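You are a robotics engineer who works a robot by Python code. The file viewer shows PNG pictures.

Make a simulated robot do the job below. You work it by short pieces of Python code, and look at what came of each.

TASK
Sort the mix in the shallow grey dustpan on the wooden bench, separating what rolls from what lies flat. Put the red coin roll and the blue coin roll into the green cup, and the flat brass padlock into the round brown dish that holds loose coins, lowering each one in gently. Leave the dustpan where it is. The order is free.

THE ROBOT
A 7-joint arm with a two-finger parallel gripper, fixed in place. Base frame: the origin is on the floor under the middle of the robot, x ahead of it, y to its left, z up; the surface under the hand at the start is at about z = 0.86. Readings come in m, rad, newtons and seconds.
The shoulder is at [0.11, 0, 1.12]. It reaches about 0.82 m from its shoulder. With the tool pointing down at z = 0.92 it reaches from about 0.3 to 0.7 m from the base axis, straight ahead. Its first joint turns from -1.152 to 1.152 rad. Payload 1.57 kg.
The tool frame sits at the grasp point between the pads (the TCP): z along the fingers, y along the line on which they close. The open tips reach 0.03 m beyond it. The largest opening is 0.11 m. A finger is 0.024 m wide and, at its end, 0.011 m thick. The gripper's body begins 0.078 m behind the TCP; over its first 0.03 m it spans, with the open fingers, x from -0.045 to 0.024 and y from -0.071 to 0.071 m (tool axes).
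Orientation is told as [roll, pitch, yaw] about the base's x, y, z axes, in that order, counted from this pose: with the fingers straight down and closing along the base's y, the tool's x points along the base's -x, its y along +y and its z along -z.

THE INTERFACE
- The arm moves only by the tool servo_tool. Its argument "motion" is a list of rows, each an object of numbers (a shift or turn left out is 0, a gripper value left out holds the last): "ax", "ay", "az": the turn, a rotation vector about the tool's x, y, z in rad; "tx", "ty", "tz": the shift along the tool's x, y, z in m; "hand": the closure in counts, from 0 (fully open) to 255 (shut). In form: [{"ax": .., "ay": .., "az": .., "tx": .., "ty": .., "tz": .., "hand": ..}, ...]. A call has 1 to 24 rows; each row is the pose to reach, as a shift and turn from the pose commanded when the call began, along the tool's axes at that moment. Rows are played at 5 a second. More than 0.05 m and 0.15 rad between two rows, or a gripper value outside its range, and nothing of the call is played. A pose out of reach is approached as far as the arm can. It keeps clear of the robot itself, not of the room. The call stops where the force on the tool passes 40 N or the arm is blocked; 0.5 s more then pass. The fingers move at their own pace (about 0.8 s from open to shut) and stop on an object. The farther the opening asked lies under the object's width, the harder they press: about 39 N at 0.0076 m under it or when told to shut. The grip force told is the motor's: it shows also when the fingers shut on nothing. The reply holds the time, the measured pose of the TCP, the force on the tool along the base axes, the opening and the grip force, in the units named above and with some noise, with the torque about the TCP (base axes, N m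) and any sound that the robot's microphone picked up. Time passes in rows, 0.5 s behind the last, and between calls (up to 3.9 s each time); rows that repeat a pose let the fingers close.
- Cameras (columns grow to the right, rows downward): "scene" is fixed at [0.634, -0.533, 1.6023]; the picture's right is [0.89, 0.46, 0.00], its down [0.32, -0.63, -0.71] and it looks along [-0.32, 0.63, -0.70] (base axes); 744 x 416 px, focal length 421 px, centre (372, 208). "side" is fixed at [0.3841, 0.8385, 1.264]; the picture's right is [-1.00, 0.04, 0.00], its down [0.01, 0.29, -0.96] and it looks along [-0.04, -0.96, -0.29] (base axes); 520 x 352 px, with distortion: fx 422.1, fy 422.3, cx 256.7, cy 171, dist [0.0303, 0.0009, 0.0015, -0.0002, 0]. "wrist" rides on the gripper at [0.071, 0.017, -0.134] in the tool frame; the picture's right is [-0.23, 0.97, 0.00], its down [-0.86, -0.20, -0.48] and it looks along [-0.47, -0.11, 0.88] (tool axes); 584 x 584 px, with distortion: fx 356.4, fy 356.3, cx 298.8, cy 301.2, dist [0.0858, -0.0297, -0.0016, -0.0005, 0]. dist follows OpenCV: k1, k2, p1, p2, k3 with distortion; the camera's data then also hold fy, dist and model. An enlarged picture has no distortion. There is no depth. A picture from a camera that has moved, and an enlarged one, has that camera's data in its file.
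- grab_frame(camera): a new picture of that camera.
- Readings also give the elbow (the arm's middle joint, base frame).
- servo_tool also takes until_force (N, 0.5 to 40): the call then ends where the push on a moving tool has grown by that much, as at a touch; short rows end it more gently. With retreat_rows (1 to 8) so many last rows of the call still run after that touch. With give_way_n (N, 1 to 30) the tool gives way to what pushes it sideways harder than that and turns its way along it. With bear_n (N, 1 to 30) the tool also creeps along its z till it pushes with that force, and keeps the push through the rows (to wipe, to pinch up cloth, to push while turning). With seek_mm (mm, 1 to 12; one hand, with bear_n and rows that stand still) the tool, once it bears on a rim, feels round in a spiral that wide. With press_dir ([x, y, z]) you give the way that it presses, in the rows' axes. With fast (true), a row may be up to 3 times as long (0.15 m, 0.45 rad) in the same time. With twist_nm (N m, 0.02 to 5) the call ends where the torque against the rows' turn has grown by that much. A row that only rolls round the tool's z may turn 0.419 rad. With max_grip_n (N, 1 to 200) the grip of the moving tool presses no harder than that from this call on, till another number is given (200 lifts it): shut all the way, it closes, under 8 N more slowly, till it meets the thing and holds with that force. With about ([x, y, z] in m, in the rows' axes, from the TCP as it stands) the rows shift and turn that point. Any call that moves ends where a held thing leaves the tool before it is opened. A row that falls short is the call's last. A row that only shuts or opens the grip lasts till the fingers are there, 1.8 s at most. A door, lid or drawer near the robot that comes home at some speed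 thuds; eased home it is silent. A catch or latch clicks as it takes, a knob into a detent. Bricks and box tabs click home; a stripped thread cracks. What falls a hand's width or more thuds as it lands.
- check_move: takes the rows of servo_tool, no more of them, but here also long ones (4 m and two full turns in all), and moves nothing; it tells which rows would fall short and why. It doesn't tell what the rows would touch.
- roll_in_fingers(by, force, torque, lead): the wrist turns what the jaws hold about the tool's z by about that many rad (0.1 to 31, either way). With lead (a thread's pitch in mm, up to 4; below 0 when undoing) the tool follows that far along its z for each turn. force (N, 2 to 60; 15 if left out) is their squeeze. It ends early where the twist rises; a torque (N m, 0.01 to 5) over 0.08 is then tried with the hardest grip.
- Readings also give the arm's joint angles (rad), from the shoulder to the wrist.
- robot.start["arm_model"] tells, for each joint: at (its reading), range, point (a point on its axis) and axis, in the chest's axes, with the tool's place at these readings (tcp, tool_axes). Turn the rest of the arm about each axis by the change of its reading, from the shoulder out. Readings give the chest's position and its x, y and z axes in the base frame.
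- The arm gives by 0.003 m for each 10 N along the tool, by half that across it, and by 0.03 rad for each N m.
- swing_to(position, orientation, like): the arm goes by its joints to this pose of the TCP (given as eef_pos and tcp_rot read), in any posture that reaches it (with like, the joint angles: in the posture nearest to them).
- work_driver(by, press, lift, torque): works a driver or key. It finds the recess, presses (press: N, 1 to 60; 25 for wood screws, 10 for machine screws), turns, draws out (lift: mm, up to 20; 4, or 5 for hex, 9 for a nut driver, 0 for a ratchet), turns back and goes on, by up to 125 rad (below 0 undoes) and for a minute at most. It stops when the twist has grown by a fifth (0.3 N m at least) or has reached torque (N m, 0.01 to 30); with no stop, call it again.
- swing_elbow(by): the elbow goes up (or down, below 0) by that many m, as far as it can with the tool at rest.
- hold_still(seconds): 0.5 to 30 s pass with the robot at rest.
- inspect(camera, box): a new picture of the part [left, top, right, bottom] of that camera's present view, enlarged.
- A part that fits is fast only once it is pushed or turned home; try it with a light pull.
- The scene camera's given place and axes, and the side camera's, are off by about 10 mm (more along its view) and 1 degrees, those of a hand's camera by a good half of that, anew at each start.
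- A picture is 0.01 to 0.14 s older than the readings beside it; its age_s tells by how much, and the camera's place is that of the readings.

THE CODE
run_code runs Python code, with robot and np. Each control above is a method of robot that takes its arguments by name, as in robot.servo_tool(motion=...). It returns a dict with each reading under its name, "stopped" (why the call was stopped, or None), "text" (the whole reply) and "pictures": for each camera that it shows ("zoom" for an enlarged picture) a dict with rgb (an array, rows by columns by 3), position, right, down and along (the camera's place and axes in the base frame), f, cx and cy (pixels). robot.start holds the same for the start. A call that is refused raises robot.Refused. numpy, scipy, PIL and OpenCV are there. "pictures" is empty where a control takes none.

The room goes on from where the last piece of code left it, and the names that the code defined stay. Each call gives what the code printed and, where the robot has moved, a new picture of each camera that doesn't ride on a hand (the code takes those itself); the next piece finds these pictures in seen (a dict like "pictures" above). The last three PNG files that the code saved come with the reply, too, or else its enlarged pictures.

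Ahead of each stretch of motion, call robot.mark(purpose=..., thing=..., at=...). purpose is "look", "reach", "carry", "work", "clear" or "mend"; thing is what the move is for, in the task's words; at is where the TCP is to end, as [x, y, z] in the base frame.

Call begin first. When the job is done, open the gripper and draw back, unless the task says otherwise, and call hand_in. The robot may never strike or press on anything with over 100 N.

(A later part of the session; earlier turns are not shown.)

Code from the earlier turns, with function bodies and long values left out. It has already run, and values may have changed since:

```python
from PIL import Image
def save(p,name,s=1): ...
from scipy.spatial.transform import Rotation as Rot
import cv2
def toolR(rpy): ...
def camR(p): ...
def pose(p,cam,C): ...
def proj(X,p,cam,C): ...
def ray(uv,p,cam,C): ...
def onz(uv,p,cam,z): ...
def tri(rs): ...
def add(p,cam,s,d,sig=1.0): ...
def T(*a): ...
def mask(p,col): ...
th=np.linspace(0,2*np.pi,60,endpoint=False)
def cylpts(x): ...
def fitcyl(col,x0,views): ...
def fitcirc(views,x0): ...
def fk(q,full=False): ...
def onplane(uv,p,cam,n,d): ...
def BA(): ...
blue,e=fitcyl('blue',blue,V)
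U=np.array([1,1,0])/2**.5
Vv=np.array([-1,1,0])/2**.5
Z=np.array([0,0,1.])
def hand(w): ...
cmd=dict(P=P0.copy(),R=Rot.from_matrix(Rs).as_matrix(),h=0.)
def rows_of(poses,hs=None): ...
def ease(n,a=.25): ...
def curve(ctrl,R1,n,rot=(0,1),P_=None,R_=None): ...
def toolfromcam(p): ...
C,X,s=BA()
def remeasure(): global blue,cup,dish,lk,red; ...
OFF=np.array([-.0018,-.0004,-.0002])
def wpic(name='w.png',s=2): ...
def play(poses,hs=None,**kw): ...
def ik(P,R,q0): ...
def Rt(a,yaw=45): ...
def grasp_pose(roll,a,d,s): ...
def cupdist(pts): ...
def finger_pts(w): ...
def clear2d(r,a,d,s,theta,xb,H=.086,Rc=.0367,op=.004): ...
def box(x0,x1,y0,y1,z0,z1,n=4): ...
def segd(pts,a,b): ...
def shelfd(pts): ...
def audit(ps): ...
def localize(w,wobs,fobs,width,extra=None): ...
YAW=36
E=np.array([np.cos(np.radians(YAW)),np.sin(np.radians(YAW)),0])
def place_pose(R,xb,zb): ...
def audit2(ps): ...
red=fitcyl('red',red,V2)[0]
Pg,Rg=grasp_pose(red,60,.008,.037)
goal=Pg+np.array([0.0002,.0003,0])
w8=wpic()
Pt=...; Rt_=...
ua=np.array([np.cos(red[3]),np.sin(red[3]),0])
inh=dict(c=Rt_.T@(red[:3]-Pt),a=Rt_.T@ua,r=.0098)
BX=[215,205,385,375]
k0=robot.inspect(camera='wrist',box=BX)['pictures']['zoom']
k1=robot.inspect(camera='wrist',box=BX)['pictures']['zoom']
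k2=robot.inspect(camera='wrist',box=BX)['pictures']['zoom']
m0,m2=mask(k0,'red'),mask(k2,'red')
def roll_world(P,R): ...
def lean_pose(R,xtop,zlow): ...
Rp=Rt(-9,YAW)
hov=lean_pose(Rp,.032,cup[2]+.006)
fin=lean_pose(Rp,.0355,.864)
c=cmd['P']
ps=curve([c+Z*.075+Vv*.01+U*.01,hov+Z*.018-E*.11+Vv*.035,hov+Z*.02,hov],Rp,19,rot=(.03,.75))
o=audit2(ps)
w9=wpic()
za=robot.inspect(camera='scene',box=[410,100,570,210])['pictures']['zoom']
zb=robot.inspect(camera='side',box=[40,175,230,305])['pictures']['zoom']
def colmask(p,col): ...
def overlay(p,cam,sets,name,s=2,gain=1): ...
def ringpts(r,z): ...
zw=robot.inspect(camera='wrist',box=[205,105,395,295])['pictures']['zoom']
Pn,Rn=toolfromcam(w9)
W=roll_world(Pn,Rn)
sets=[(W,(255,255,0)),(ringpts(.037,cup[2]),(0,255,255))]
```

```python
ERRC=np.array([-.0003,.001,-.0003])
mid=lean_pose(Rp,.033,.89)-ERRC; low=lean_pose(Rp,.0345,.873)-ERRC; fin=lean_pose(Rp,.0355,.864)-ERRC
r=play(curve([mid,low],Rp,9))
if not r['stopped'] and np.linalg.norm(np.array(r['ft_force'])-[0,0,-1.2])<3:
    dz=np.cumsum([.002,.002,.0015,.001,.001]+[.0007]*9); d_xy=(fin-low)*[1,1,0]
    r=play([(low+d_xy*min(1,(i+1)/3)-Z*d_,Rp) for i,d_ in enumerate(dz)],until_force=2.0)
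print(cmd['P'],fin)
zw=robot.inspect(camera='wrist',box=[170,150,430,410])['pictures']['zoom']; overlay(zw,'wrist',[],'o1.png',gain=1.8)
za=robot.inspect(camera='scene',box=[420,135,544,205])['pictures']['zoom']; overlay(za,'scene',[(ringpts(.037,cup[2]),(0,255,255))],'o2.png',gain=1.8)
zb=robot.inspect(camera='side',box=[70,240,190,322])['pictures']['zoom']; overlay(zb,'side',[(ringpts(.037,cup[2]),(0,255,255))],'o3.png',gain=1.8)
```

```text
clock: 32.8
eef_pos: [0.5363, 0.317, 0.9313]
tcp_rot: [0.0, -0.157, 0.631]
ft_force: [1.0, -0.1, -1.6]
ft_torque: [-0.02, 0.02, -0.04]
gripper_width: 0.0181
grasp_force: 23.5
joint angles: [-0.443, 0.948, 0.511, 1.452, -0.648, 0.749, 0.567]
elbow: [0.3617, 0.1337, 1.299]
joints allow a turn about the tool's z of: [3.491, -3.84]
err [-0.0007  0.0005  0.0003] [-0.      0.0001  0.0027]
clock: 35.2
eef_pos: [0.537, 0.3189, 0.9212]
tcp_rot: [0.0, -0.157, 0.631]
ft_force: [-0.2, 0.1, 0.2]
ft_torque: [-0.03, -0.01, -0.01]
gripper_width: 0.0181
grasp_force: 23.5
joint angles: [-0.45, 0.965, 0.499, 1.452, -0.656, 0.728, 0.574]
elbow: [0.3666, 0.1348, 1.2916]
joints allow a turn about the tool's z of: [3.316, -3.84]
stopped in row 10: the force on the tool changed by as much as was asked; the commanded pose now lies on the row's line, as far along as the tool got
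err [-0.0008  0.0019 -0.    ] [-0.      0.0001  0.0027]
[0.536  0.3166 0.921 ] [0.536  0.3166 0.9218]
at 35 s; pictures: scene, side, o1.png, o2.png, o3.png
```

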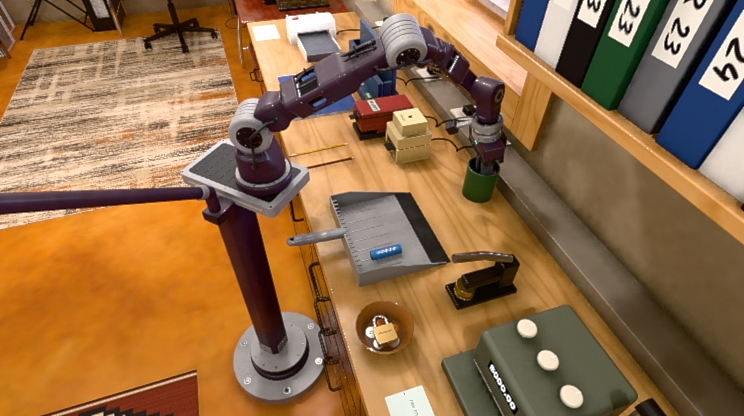

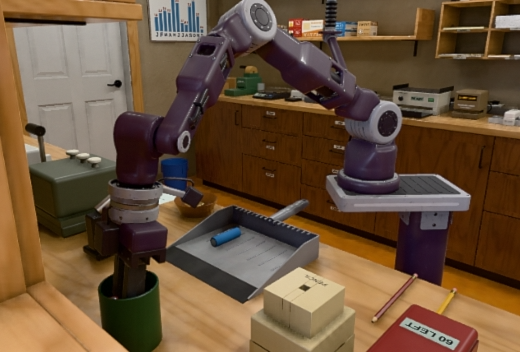

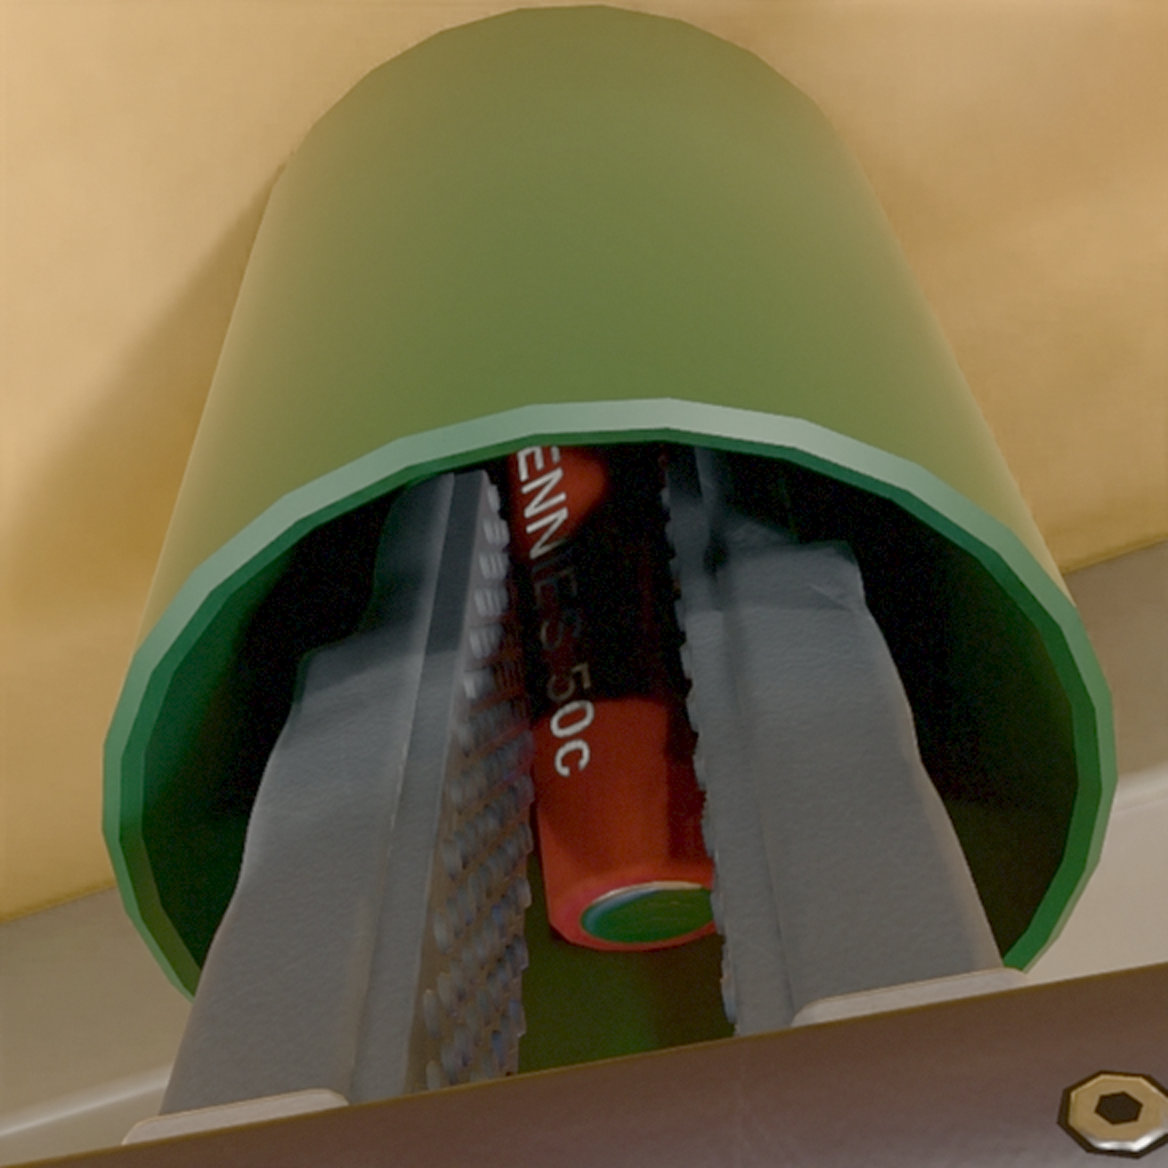

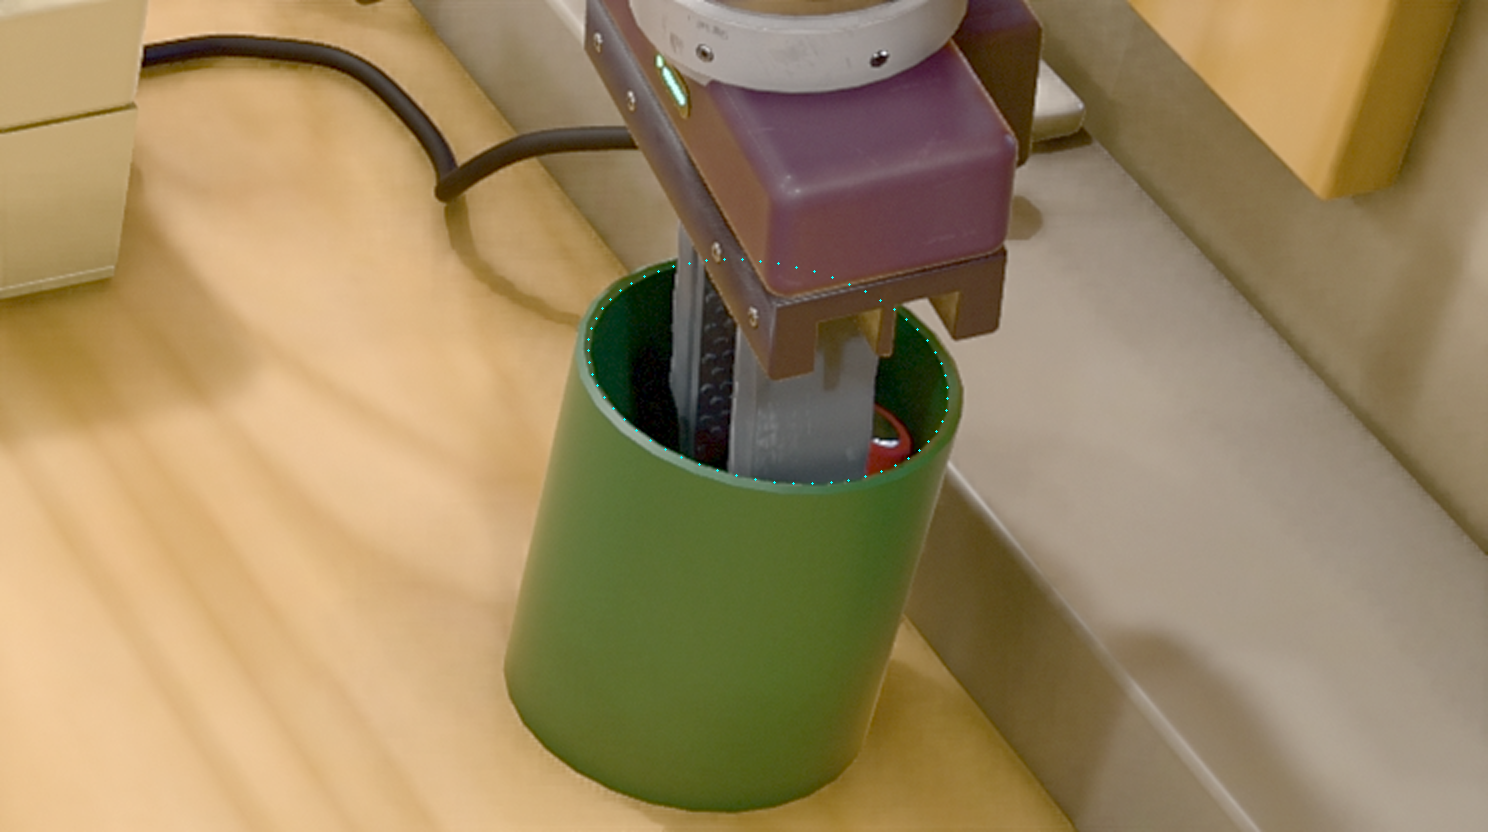

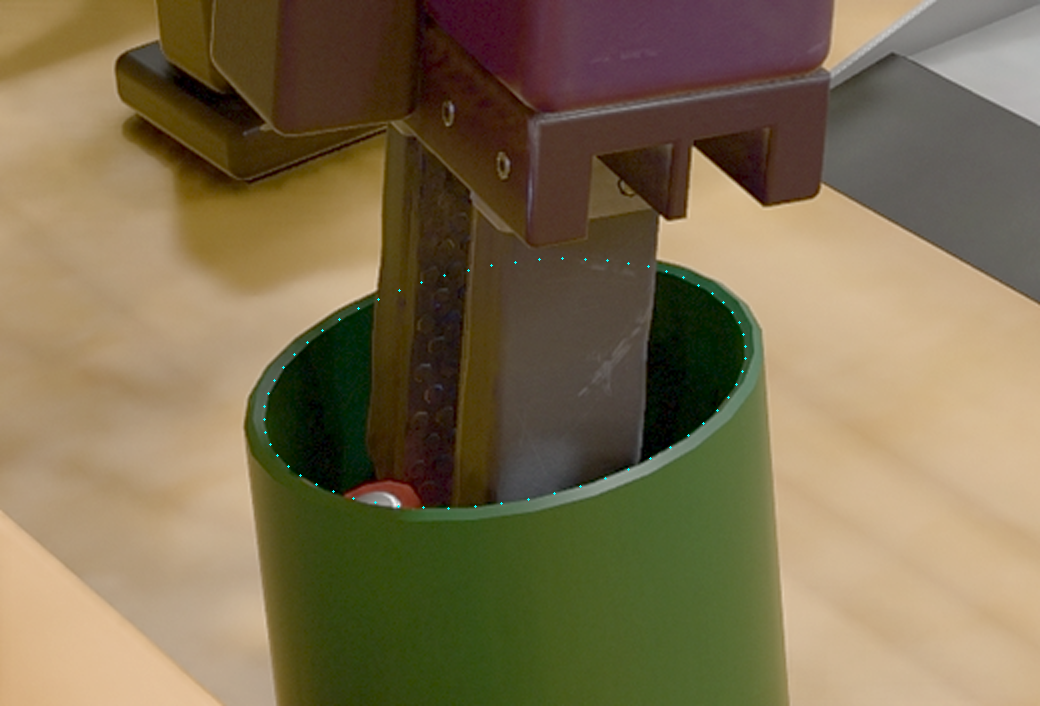

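```python
c=cmd['P'].copy(); redW=roll_world(c+ERRC,Rp); inh_red=dict(inh); up=c+Z*.075-E*.003
robot.mark(purpose='clear',thing='red coin roll',at=[float(x) for x in up-OFF])
r=play([(c,Rp)]+curve([up],Rp,7),[hand(.0245)]*8)
w10=robot.grab_frame(camera='wrist')['pictures']['wrist']
sets=[(redW,(255,255,0)),(ringpts(.037,cup[2]),(0,255,255))]
zw=robot.inspect(camera='wrist',box=[195,125,405,335])['pictures']['zoom']; overlay(zw,'wrist',sets,'o1.png',gain=1.8)
za=robot.inspect(camera='scene',box=[420,135,544,205])['pictures']['zoom']; overlay(za,'scene',sets,'o2.png',gain=1.8)
zb=robot.inspect(camera='side',box=[70,240,190,322])['pictures']['zoom']; overlay(zb,'side',sets,'o3.png',gain=1.8)
```

```text
clock: 37.4
eef_pos: [0.5345, 0.3161, 0.9942]
tcp_rot: [0.0, -0.157, 0.631]
ft_force: [0.6, -0.7, 0.5]
ft_torque: [0.02, 0.0, 0.03]
gripper_width: 0.0248
grasp_force: 0.1
joint angles: [-0.421, 0.845, 0.576, 1.384, -0.574, 0.915, 0.501]
elbow: [0.3467, 0.1237, 1.3286]
joints allow a turn about the tool's z of: [3.316, -3.84]
err [-0.0009  0.0008 -0.002 ] [-0.      0.0001  0.0027]
at 37 s; pictures: scene, side, o1.png, o2.png, o3.png
```

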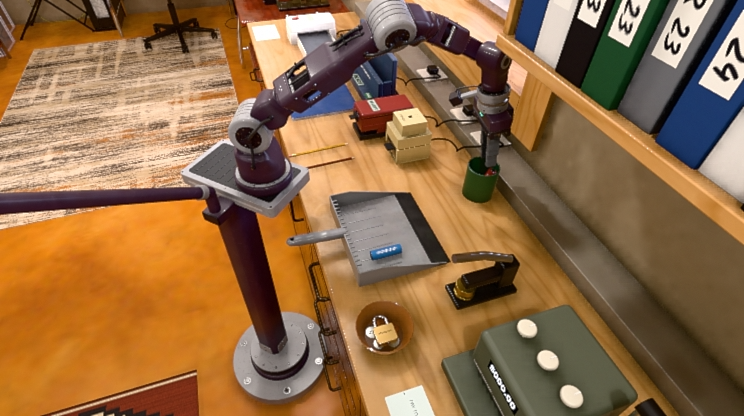

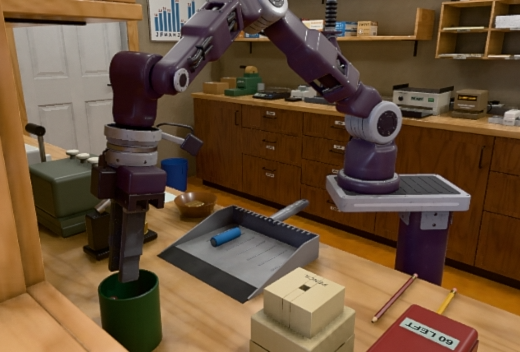

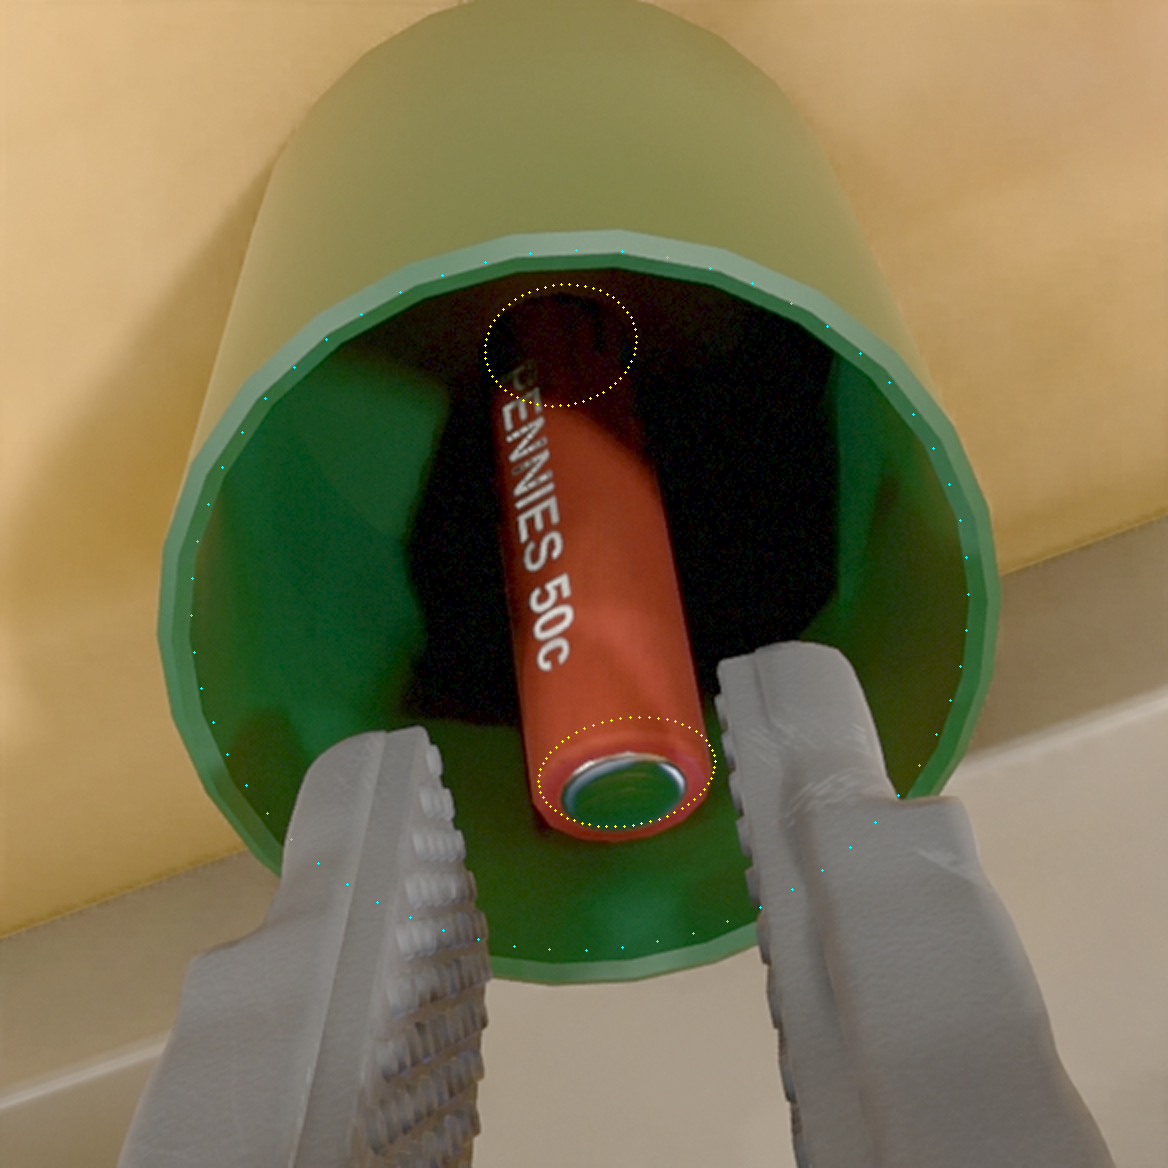

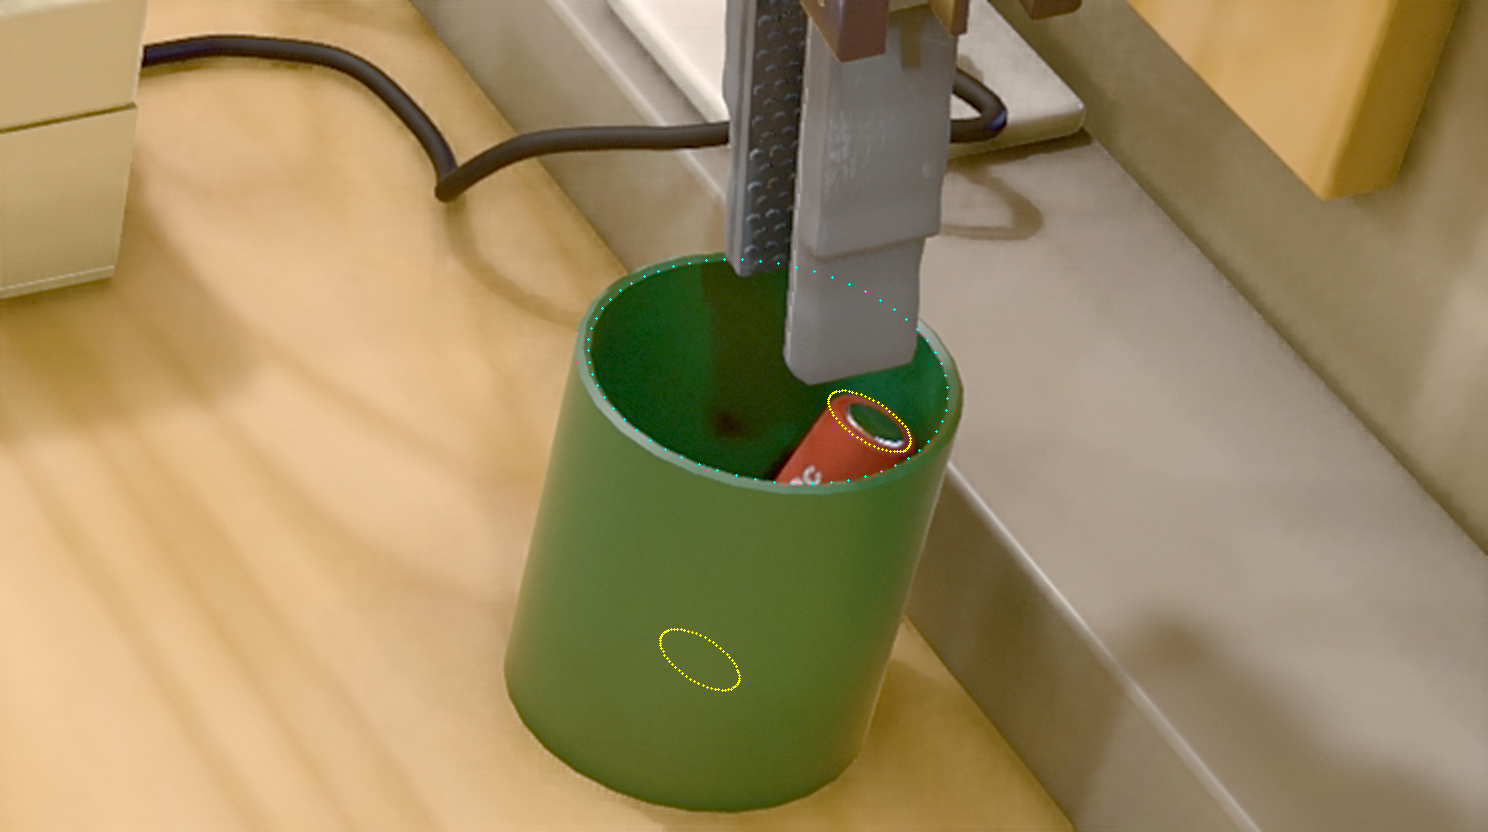

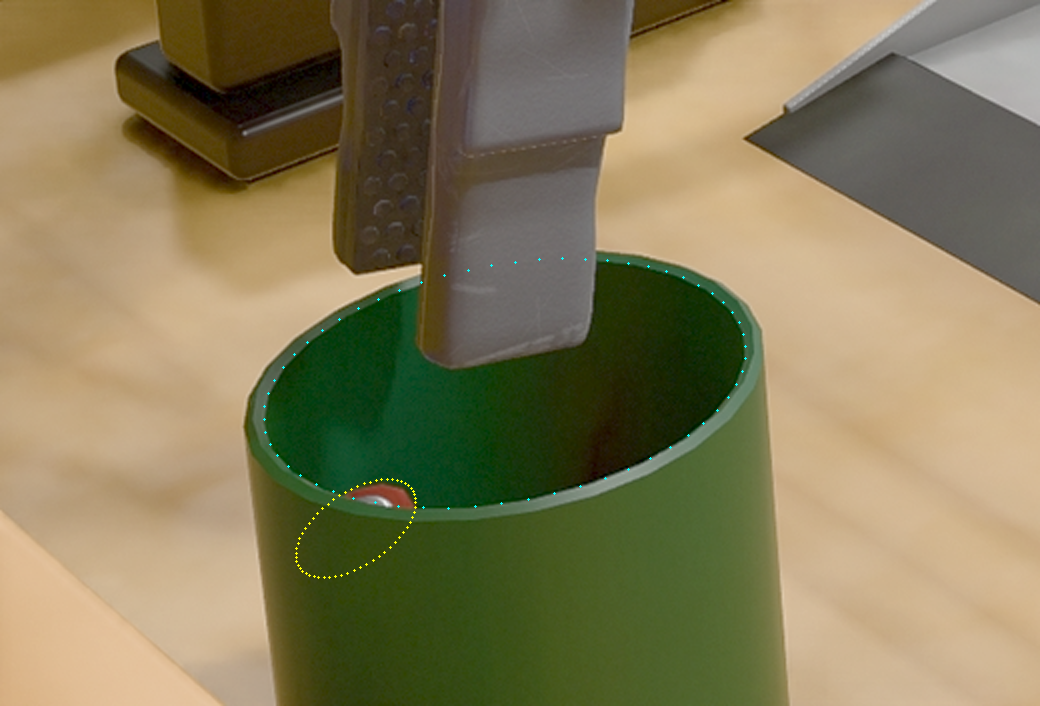

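```python
N=np.cross(Z,E)
rB=redW[:60].mean(0)+E*.001-Z*.0003; rA=redW[60:].mean(0)
print((rA-np.r_[cup[:2],.863])@np.c_[E,N,Z],(rB-np.r_[cup[:2],.863])@np.c_[E,N,Z])
def sdcyl(pts,a,b,r):
    L=np.linalg.norm(b-a); u=(b-a)/L; t=(pts-a)@u; rad=np.linalg.norm(pts-a-np.outer(t,u),axis=1)
    dx=rad-r; dy=np.abs(t-L/2)-L/2
    return (np.minimum(np.maximum(dx,dy),0)+np.hypot(np.maximum(dx,0),np.maximum(dy,0))).min()
def surf(W): return np.concatenate([W[:60]*t+W[60:]*(1-t) for t in np.linspace(0,1,25)])
def wallgap(F):
    F=F[F[:,2]<cup[2]]; return .0367-np.linalg.norm(F[:,:2]-cup[:2],axis=1).max() if len(F) else 1
def gaps(P,R,w):
    W=surf(roll_world(P,R)); F=finger_pts(w)@R.T+P
    return np.array([sdcyl(W,rA,rB,.0097),wallgap(W),wallgap(F)])
for a,s_ in ((66,.035),(69,.035),(69,.032),(71,.035)):
    Pg,Rg=grasp_pose(blue,a,.009,s_); inh=dict(c=Rg.T@(blue[:3]-Pg),a=Rg.T@U,r=.0107)
    for th_ in (64,68,72,76):
        R=Rt(a-th_,YAW); xs=np.arange(.005,.025,.0002); x=[x for x in xs if gaps(lean_pose(R,x,.863),R,.02)[0]>.0005][-1]; P=lean_pose(R,x,.863)
        print(a,s_,th_,round(x,4),gaps(P,R,.020),gaps(P,R,.0245)[2].round(4))
Pg,Rg=grasp_pose(blue,69,.009,.034); pre=Pg+Z*.02+U*.006; c=cmd['P']
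ps=curve([c+Z*.015-E*.07+Vv*.01,pre+Z*.05+U*.04+Vv*.04,pre],Rg,19,rot=(.12,.97))
audit(ps+[(Pg,Rg)])
```

```text
[ 0.0016 -0.0002  0.0037] [ 0.0273 -0.0002  0.0683]
66 0.035 64 0.014 [0.0005 0.001  0.0005] -0.0011
66 0.035 68 0.0148 [0.0005 0.0057 0.0004] -0.0012
66 0.035 72 0.011 [ 0.0007  0.0059 -0.0035] -0.005
66 0.035 76 0.007 [ 0.0007  0.0061 -0.008 ] -0.0093
69 0.035 64 0.014 [0.0005 0.001  0.0018] 0.0001
69 0.035 68 0.0148 [0.0005 0.0057 0.0022] 0.0005
69 0.035 72 0.011 [ 0.0007  0.0059 -0.0013] -0.0029
69 0.035 76 0.007 [ 0.0007  0.0061 -0.0055] -0.0069
69 0.032 64 0.014 [0.0005 0.001  0.0027] 0.001
69 0.032 68 0.0148 [0.0005 0.0057 0.0029] 0.0012
69 0.032 72 0.011 [ 0.0007  0.0059 -0.0005] -0.0021
69 0.032 76 0.007 [ 0.0007  0.0061 -0.0047] -0.0061
71 0.035 64 0.014 [0.0005 0.001  0.0027] 0.0009
71 0.035 68 0.0148 [0.0005 0.0057 0.003 ] 0.0012
71 0.035 72 0.011 [0.0007 0.0059 0.    ] -0.0016
71 0.035 76 0.007 [ 0.0007  0.0061 -0.004 ] -0.0055
[0.5313 0.3137 0.9965] step 0.003 0.000 e 0.00 q4 1.41 q5 -0.57 q6 0.90 press 0.242 cup 0.016 wall 0.197 shelf(body) 0.043 shelf(arm axis) 0.085 minz 0.965
[0.5255 0.3103 0.9978] step 0.007 0.000 e 0.00 q4 1.45 q5 -0.57 q6 0.88 press 0.243 cup 0.017 wall 0.192 shelf(body) 0.044 shelf(arm axis) 0.087 minz 0.966
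[0.5148 0.3028 0.9996] step 0.013 0.000 e 0.00 q4 1.53 q5 -0.56 q6 0.84 press 0.244 cup 0.019 wall 0.183 shelf(body) 0.045 shelf(arm axis) 0.090 minz 0.968
[0.5004 0.2902 1.0011] step 0.019 0.008 e 0.00 q4 1.62 q5 -0.55 q6 0.80 press 0.243 cup 0.022 wall 0.168 shelf(body) 0.045 shelf(arm axis) 0.092 minz 0.970
[0.4858 0.273  1.001 ] step 0.023 0.109 e 0.00 q4 1.59 q5 -0.50 q6 0.93 press 0.240 cup 0.024 wall 0.150 shelf(body) 0.040 shelf(arm axis) 0.088 minz 0.970
[0.4736 0.2537 0.999 ] step 0.023 0.110 e 0.00 q4 1.56 q5 -0.47 q6 1.05 press 0.233 cup 0.039 wall 0.134 shelf(body) 0.035 shelf(arm axis) 0.082 minz 0.968
[0.4639 0.2333 0.9954] step 0.023 0.110 e 0.00 q4 1.53 q5 -0.45 q6 1.17 press 0.221 cup 0.059 wall 0.122 shelf(body) 0.034 shelf(arm axis) 0.076 minz 0.963
[0.4563 0.2122 0.9907] step 0.023 0.110 e 0.00 q4 1.50 q5 -0.43 q6 1.27 press 0.207 cup 0.080 wall 0.115 shelf(body) 0.039 shelf(arm axis) 0.071 minz 0.958
[0.4505 0.1908 0.985 ] step 0.023 0.110 e 0.00 q4 1.47 q5 -0.43 q6 1.37 press 0.191 cup 0.096 wall 0.109 shelf(body) 0.052 shelf(arm axis) 0.069 minz 0.952
[0.446  0.1692 0.9785] step 0.023 0.110 e 0.00 q4 1.44 q5 -0.43 q6 1.46 press 0.173 cup 0.090 wall 0.105 shelf(body) 0.070 shelf(arm axis) 0.074 minz 0.946
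[0.4418 0.1479 0.9712] step 0.023 0.110 e 0.00 q4 1.41 q5 -0.43 q6 1.55 press 0.156 cup 0.089 wall 0.103 shelf(body) 0.092 shelf(arm axis) 0.081 minz 0.939
[0.4381 0.1269 0.9629] step 0.023 0.110 e 0.00 q4 1.38 q5 -0.45 q6 1.63 press 0.139 cup 0.092 wall 0.104 shelf(body) 0.117 shelf(arm axis) 0.094 minz 0.932
[0.4349 0.1062 0.9535] step 0.023 0.110 e 0.00 q4 1.35 q5 -0.46 q6 1.70 press 0.123 cup 0.091 wall 0.086 shelf(body) 0.144 shelf(arm axis) 0.110 minz 0.924
[0.4323 0.0861 0.9429] step 0.023 0.110 e 0.00 q4 1.32 q5 -0.49 q6 1.77 press 0.110 cup 0.089 wall 0.068 shelf(body) 0.174 shelf(arm axis) 0.126 minz 0.915
[0.4304 0.0669 0.9312] step 0.023 0.108 e 0.00 q4 1.28 q5 -0.51 q6 1.84 press 0.099 cup 0.070 wall 0.051 shelf(body) 0.193 shelf(arm axis) 0.145 minz 0.906
[0.4294 0.0513 0.9202] step 0.019 0.092 e 0.00 q4 1.23 q5 -0.54 q6 1.90 press 0.089 cup 0.048 wall 0.038 shelf(body) 0.213 shelf(arm axis) 0.161 minz 0.897
[0.429  0.041  0.9121] step 0.013 0.059 e 0.00 q4 1.20 q5 -0.56 q6 1.93 press 0.082 cup 0.038 wall 0.031 shelf(body) 0.227 shelf(arm axis) 0.173 minz 0.890
[0.4289 0.0359 0.9078] step 0.007 0.000 e 0.00 q4 1.21 q5 -0.57 q6 1.92 press 0.079 cup 0.040 wall 0.028 shelf(body) 0.232 shelf(arm axis) 0.175 minz 0.886
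[0.4289 0.034  0.9061] step 0.003 0.000 e 0.00 q4 1.21 q5 -0.57 q6 1.91 press 0.078 cup 0.041 wall 0.026 shelf(body) 0.234 shelf(arm axis) 0.176 minz 0.884
[0.4247 0.0297 0.8861] step 0.021 0.000 e 0.00 q4 1.22 q5 -0.58 q6 1.88 press 0.082 cup 0.037 wall 0.025 shelf(body) 0.255 shelf(arm axis) 0.185 minz 0.864
every row is in reach
at 37 s; pictures: scene, side
```

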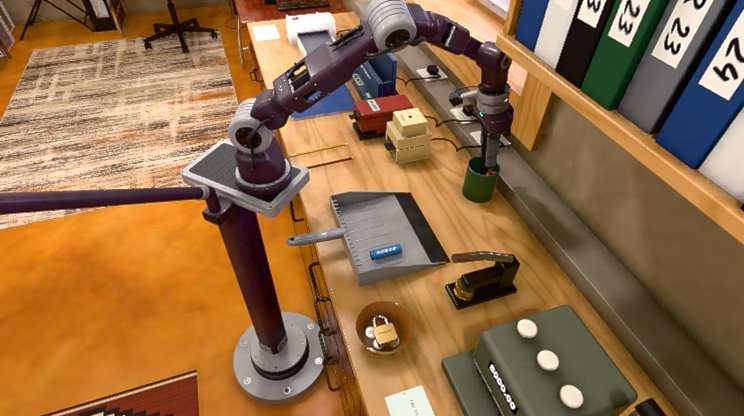

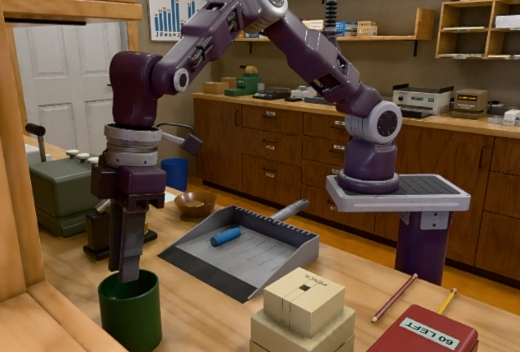

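```python
Pg,Rg=grasp_pose(blue,70,.009,.033); pre=Pg+Z*.022+U*.006; c=cmd['P']
inh=dict(c=Rg.T@(blue[:3]-Pg),a=Rg.T@U,r=.0107)
def uvz(u,v,z): return U*u+Vv*v+Z*z
print(c@U,c@Vv,pre@U,pre@Vv)
ps=curve([uvz(.52,-.14,1.012),uvz(.41,-.17,.94),uvz(.36,-.278,.925),pre],Rg,20,rot=(.16,1.0))
audit(ps+[(Pg,Rg)])
```

```text
0.5999327440843114 -0.15462146157394904 0.3287115984102124 -0.27928465509844386
[0.5316 0.3135 0.9965] step 0.002 0.000 e 0.00 q4 1.41 q5 -0.57 q6 0.90 press 0.242 cup 0.016 wall 0.197 shelf(body) 0.043 shelf(arm axis) 0.085 minz 0.965
[0.5265 0.3099 0.9976] step 0.006 0.000 e 0.00 q4 1.45 q5 -0.57 q6 0.88 press 0.242 cup 0.017 wall 0.192 shelf(body) 0.043 shelf(arm axis) 0.086 minz 0.966
[0.5168 0.3028 0.9993] step 0.012 0.000 e 0.00 q4 1.52 q5 -0.56 q6 0.85 press 0.243 cup 0.019 wall 0.184 shelf(body) 0.044 shelf(arm axis) 0.089 minz 0.968
[0.5027 0.2917 1.0007] step 0.018 0.000 e 0.00 q4 1.62 q5 -0.55 q6 0.79 press 0.243 cup 0.021 wall 0.170 shelf(body) 0.045 shelf(arm axis) 0.092 minz 0.969
[0.4862 0.2774 1.0005] step 0.022 0.025 e 0.00 q4 1.70 q5 -0.53 q6 0.78 press 0.241 cup 0.024 wall 0.154 shelf(body) 0.046 shelf(arm axis) 0.096 minz 0.969
[0.4703 0.2616 0.9975] step 0.023 0.107 e 0.00 q4 1.68 q5 -0.49 q6 0.89 press 0.239 cup 0.034 wall 0.135 shelf(body) 0.044 shelf(arm axis) 0.094 minz 0.967
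[0.4561 0.2452 0.9914] step 0.023 0.107 e 0.00 q4 1.66 q5 -0.46 q6 1.00 press 0.233 cup 0.054 wall 0.118 shelf(body) 0.045 shelf(arm axis) 0.091 minz 0.960
[0.4441 0.2285 0.9823] step 0.023 0.107 e 0.00 q4 1.64 q5 -0.44 q6 1.09 press 0.222 cup 0.076 wall 0.102 shelf(body) 0.051 shelf(arm axis) 0.091 minz 0.950
[0.4344 0.2117 0.9707] step 0.023 0.107 e 0.00 q4 1.62 q5 -0.43 q6 1.17 press 0.211 cup 0.090 wall 0.088 shelf(body) 0.063 shelf(arm axis) 0.090 minz 0.938
[0.4272 0.1936 0.9595] step 0.023 0.107 e 0.00 q4 1.59 q5 -0.43 q6 1.25 press 0.197 cup 0.079 wall 0.075 shelf(body) 0.080 shelf(arm axis) 0.093 minz 0.926
[0.4229 0.1738 0.9496] step 0.023 0.107 e 0.00 q4 1.56 q5 -0.43 q6 1.34 press 0.182 cup 0.075 wall 0.068 shelf(body) 0.099 shelf(arm axis) 0.095 minz 0.917
[0.4222 0.1528 0.9414] step 0.023 0.107 e 0.00 q4 1.51 q5 -0.43 q6 1.43 press 0.165 cup 0.076 wall 0.070 shelf(body) 0.121 shelf(arm axis) 0.100 minz 0.909
[0.4254 0.1313 0.9356] step 0.023 0.107 e 0.00 q4 1.45 q5 -0.45 q6 1.53 press 0.147 cup 0.075 wall 0.081 shelf(body) 0.144 shelf(arm axis) 0.108 minz 0.904
[0.432 0.11  0.932] step 0.023 0.107 e 0.00 q4 1.36 q5 -0.47 q6 1.65 press 0.127 cup 0.078 wall 0.082 shelf(body) 0.164 shelf(arm axis) 0.119 minz 0.902
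[0.4381 0.0886 0.9283] step 0.023 0.107 e 0.00 q4 1.28 q5 -0.50 q6 1.76 press 0.108 cup 0.078 wall 0.061 shelf(body) 0.186 shelf(arm axis) 0.133 minz 0.900
[0.4407 0.0677 0.923 ] step 0.022 0.104 e 0.00 q4 1.21 q5 -0.53 q6 1.85 press 0.092 cup 0.066 wall 0.043 shelf(body) 0.199 shelf(arm axis) 0.150 minz 0.897
[0.4387 0.051  0.9169] step 0.018 0.085 e 0.00 q4 1.19 q5 -0.55 q6 1.90 press 0.082 cup 0.051 wall 0.032 shelf(body) 0.213 shelf(arm axis) 0.163 minz 0.893
[0.4345 0.041  0.9118] step 0.012 0.057 e 0.00 q4 1.18 q5 -0.56 q6 1.92 press 0.079 cup 0.044 wall 0.027 shelf(body) 0.225 shelf(arm axis) 0.172 minz 0.889
[0.4313 0.0365 0.9088] step 0.006 0.030 e 0.00 q4 1.19 q5 -0.57 q6 1.93 press 0.078 cup 0.040 wall 0.026 shelf(body) 0.231 shelf(arm axis) 0.176 minz 0.887
[0.4299 0.035  0.9077] step 0.002 0.011 e 0.00 q4 1.19 q5 -0.57 q6 1.94 press 0.078 cup 0.039 wall 0.026 shelf(body) 0.234 shelf(arm axis) 0.177 minz 0.886
[0.4257 0.0307 0.8857] step 0.023 0.000 e 0.00 q4 1.19 q5 -0.58 q6 1.90 press 0.082 cup 0.035 wall 0.024 shelf(body) 0.256 shelf(arm axis) 0.188 minz 0.864
every row is in reach
at 37 s; pictures: scene, side
```

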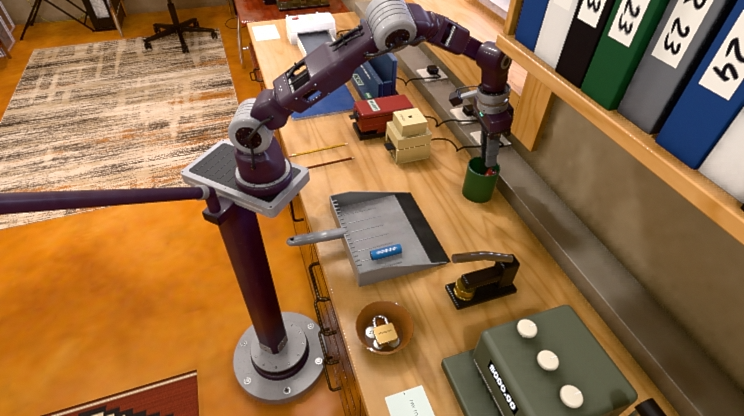

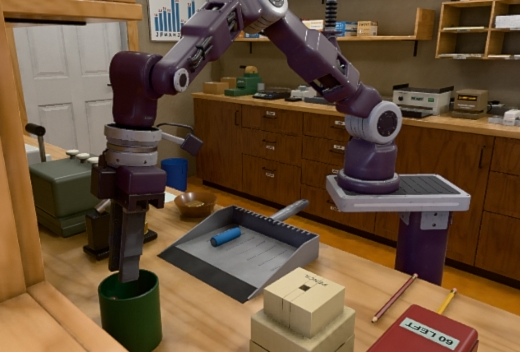

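```python
robot.mark(purpose='reach',thing='blue coin roll',at=[float(x) for x in Pg-OFF])
r=play(ps,[hand(.0245)]*4+[hand(.037)]*16)
w11=wpic()
za=robot.inspect(camera='scene',box=[356,205,480,275])['pictures']['zoom']; save(za,'za.png',2)
zb=robot.inspect(camera='side',box=[60,160,270,302])['pictures']['zoom']; save(zb,'zb.png',2)
```

```text
clock: 41.9
eef_pos: [0.4315, 0.0357, 0.9079]
tcp_rot: [-0.006, 1.224, 0.777]
ft_force: [0.4, 0.1, 1.3]
ft_torque: [0.02, 0.02, -0.07]
gripper_width: 0.0366
grasp_force: 0.1
joint angles: [-0.286, 1.377, 0.386, 1.164, -0.541, 1.932, 0.045]
elbow: [0.4301, 0.1037, 1.1588]
joints allow a turn about the tool's z of: [3.84, -3.142]
err [-0.0002  0.0003  0.    ] [-0.0031  0.0002 -0.0014]
camTCP [0.4301 0.0352 0.907 ] cmd [0.4299 0.035  0.9077]
at 42 s; pictures: scene, side, w.png, za.png, zb.png
```

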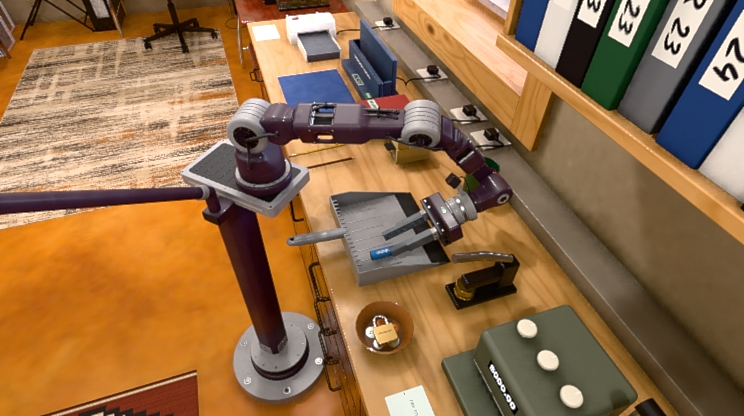

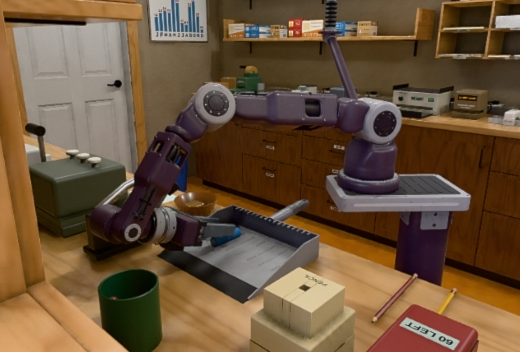

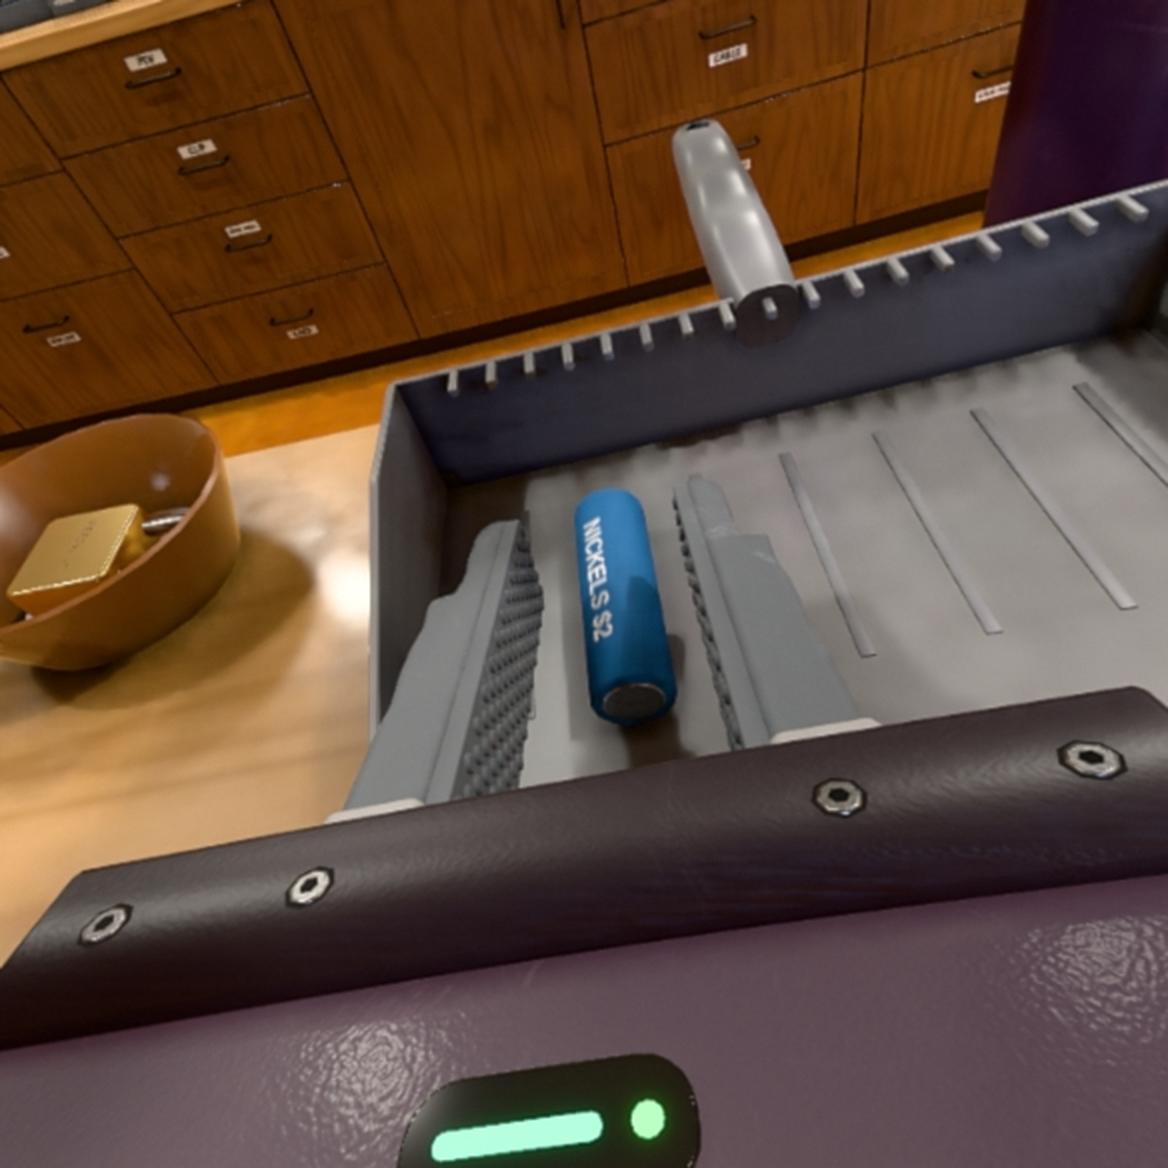

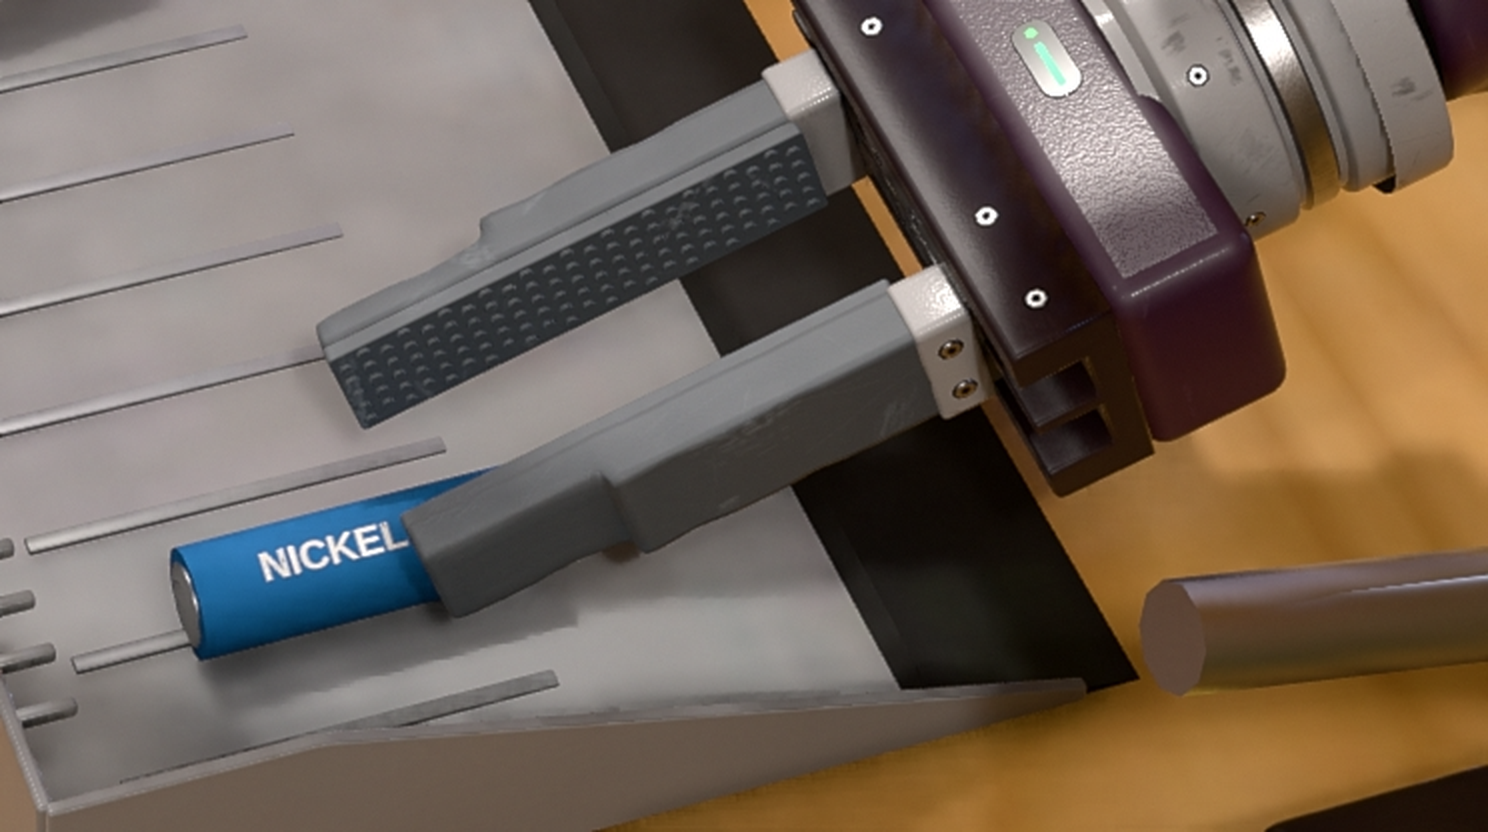

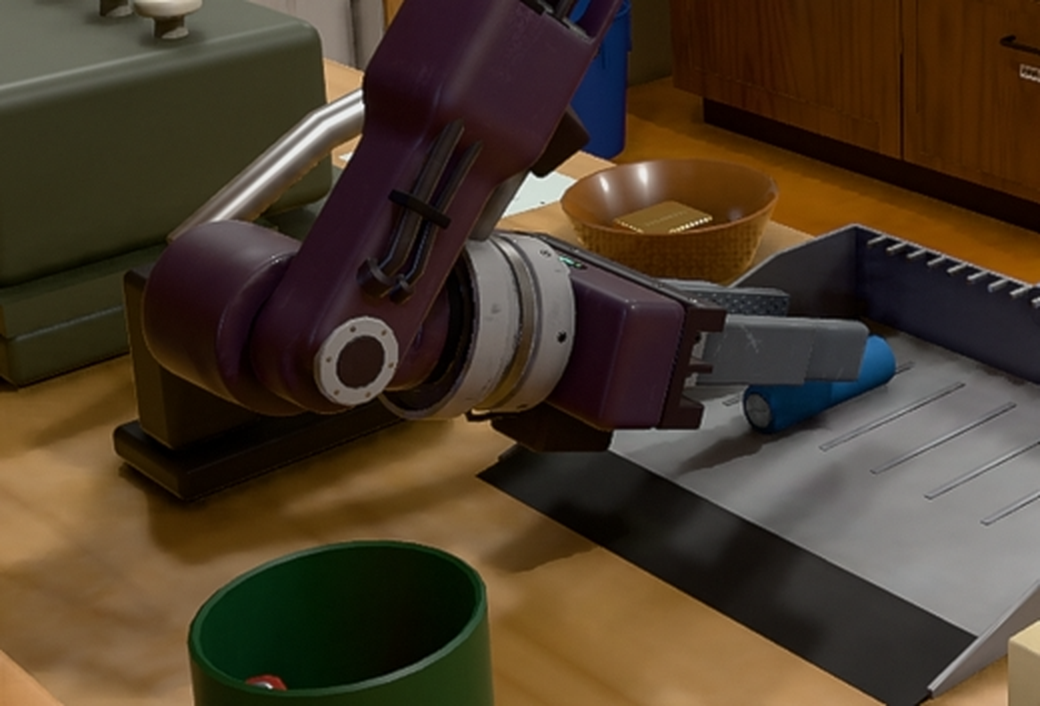

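```python
Pt,Rt_,wp=localize(w11,dict(r2=(1080,384),r3=(976,409),r4=(879,432),r5=(786,454),f5=(868,656),f4=(994,632),f3=(1128,607),tm=(389,383)),[(1,1,za,'scene',(328,362)),(-1,1,za,'scene',(365,429))],.0368)
e=Pt-cmd['P']; print(e,Rot.from_matrix(Rt_@Rg.T).as_rotvec()); assert np.linalg.norm(e)<.003
goal=Pg-e+Z*.0002
ps=curve([goal],Rg,5); ps+=[ps[-1]]*2
r=play(ps,[hand(.037)]*6+[255.],max_grip_n=36)
w12=wpic()
k0=robot.inspect(camera='wrist',box=BX)['pictures']['zoom']
za=robot.inspect(camera='scene',box=[356,205,480,275])['pictures']['zoom']; save(za,'za.png',2)
```

```text
corr [ 0.0174 -0.0202  0.0027 -0.0367 -0.0231 -0.0059] res [ 0.2 -3.4 -1.1 -0.9 -2.3  1.8 -2.9  3.9 -1.6  4.  -0.3  2.5  2.4  0.1 62.  -1.7 14.9 32.4 14.7 34. ]
[ 0.0176 -0.0199  0.002 ] [-0.041  -0.0225 -0.0063]
Traceback (most recent call last):
  File "code37", line 3, in <module>
    e=Pt-cmd['P']; print(e,Rot.from_matrix(Rt_@Rg.T).as_rotvec()); assert np.linalg.norm(e)<.003
                                                                          ^^^^^^^^^^^^^^^^^^^^^^
AssertionError
at 42 s; pictures: none, as the robot has not moved
```

```python
Pt,Rt_,wp=localize(w11,dict(r2=(976,409),r3=(879,432),r4=(786,454),f4=(868,656),f3=(994,632),tm=(389,383)),[(1,1,za,'scene',(328,362)),(-1,1,za,'scene',(365,429))],.0368)
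e=Pt-cmd['P']; print(e,Rot.from_matrix(Rt_@Rg.T).as_rotvec()); assert np.linalg.norm(e)<.003
goal=Pg-e+Z*.0002
ps=curve([goal],Rg,5); ps+=[ps[-1]]*2
r=play(ps,[hand(.037)]*6+[255.],max_grip_n=36)
w12=wpic()
k0=robot.inspect(camera='wrist',box=BX)['pictures']['zoom']
za=robot.inspect(camera='scene',box=[356,205,480,275])['pictures']['zoom']; save(za,'za.png',2)
```

```text
corr [-0.001  -0.0001 -0.0004 -0.0004  0.0024 -0.0031] res [ 0.4 -0.2 -1.  -0.2 -1.2 -0.3 -0.  -0.1  0.5  0.6  1.2 -0.2  0.1 -0.4 -0.4 -0.1]
[-0.0008  0.0002 -0.001 ] [-0.0047  0.003  -0.0034]
clock: 44.2
eef_pos: [0.4299, 0.0324, 0.8868]
tcp_rot: [-0.005, 1.225, 0.778]
ft_force: [-0.5, 0.1, 0.5]
mean force: [0.12, 0.11, 0.0]
ft_torque: [0.01, 0.0, 0.0]
gripper_width: 0.0201
grasp_force: 39.6
joint angles: [-0.284, 1.421, 0.379, 1.152, -0.552, 1.901, 0.047]
elbow: [0.4299, 0.1054, 1.1456]
joints allow a turn about the tool's z of: [3.84, -3.142]
err [ 0.0016  0.0014 -0.0003] [-0.0035  0.0011 -0.0014]
camTCP [0.4282 0.0316 0.8881] cmd [0.4265 0.0306 0.8869]
at 44 s; pictures: scene, side, w.png, za.png
```

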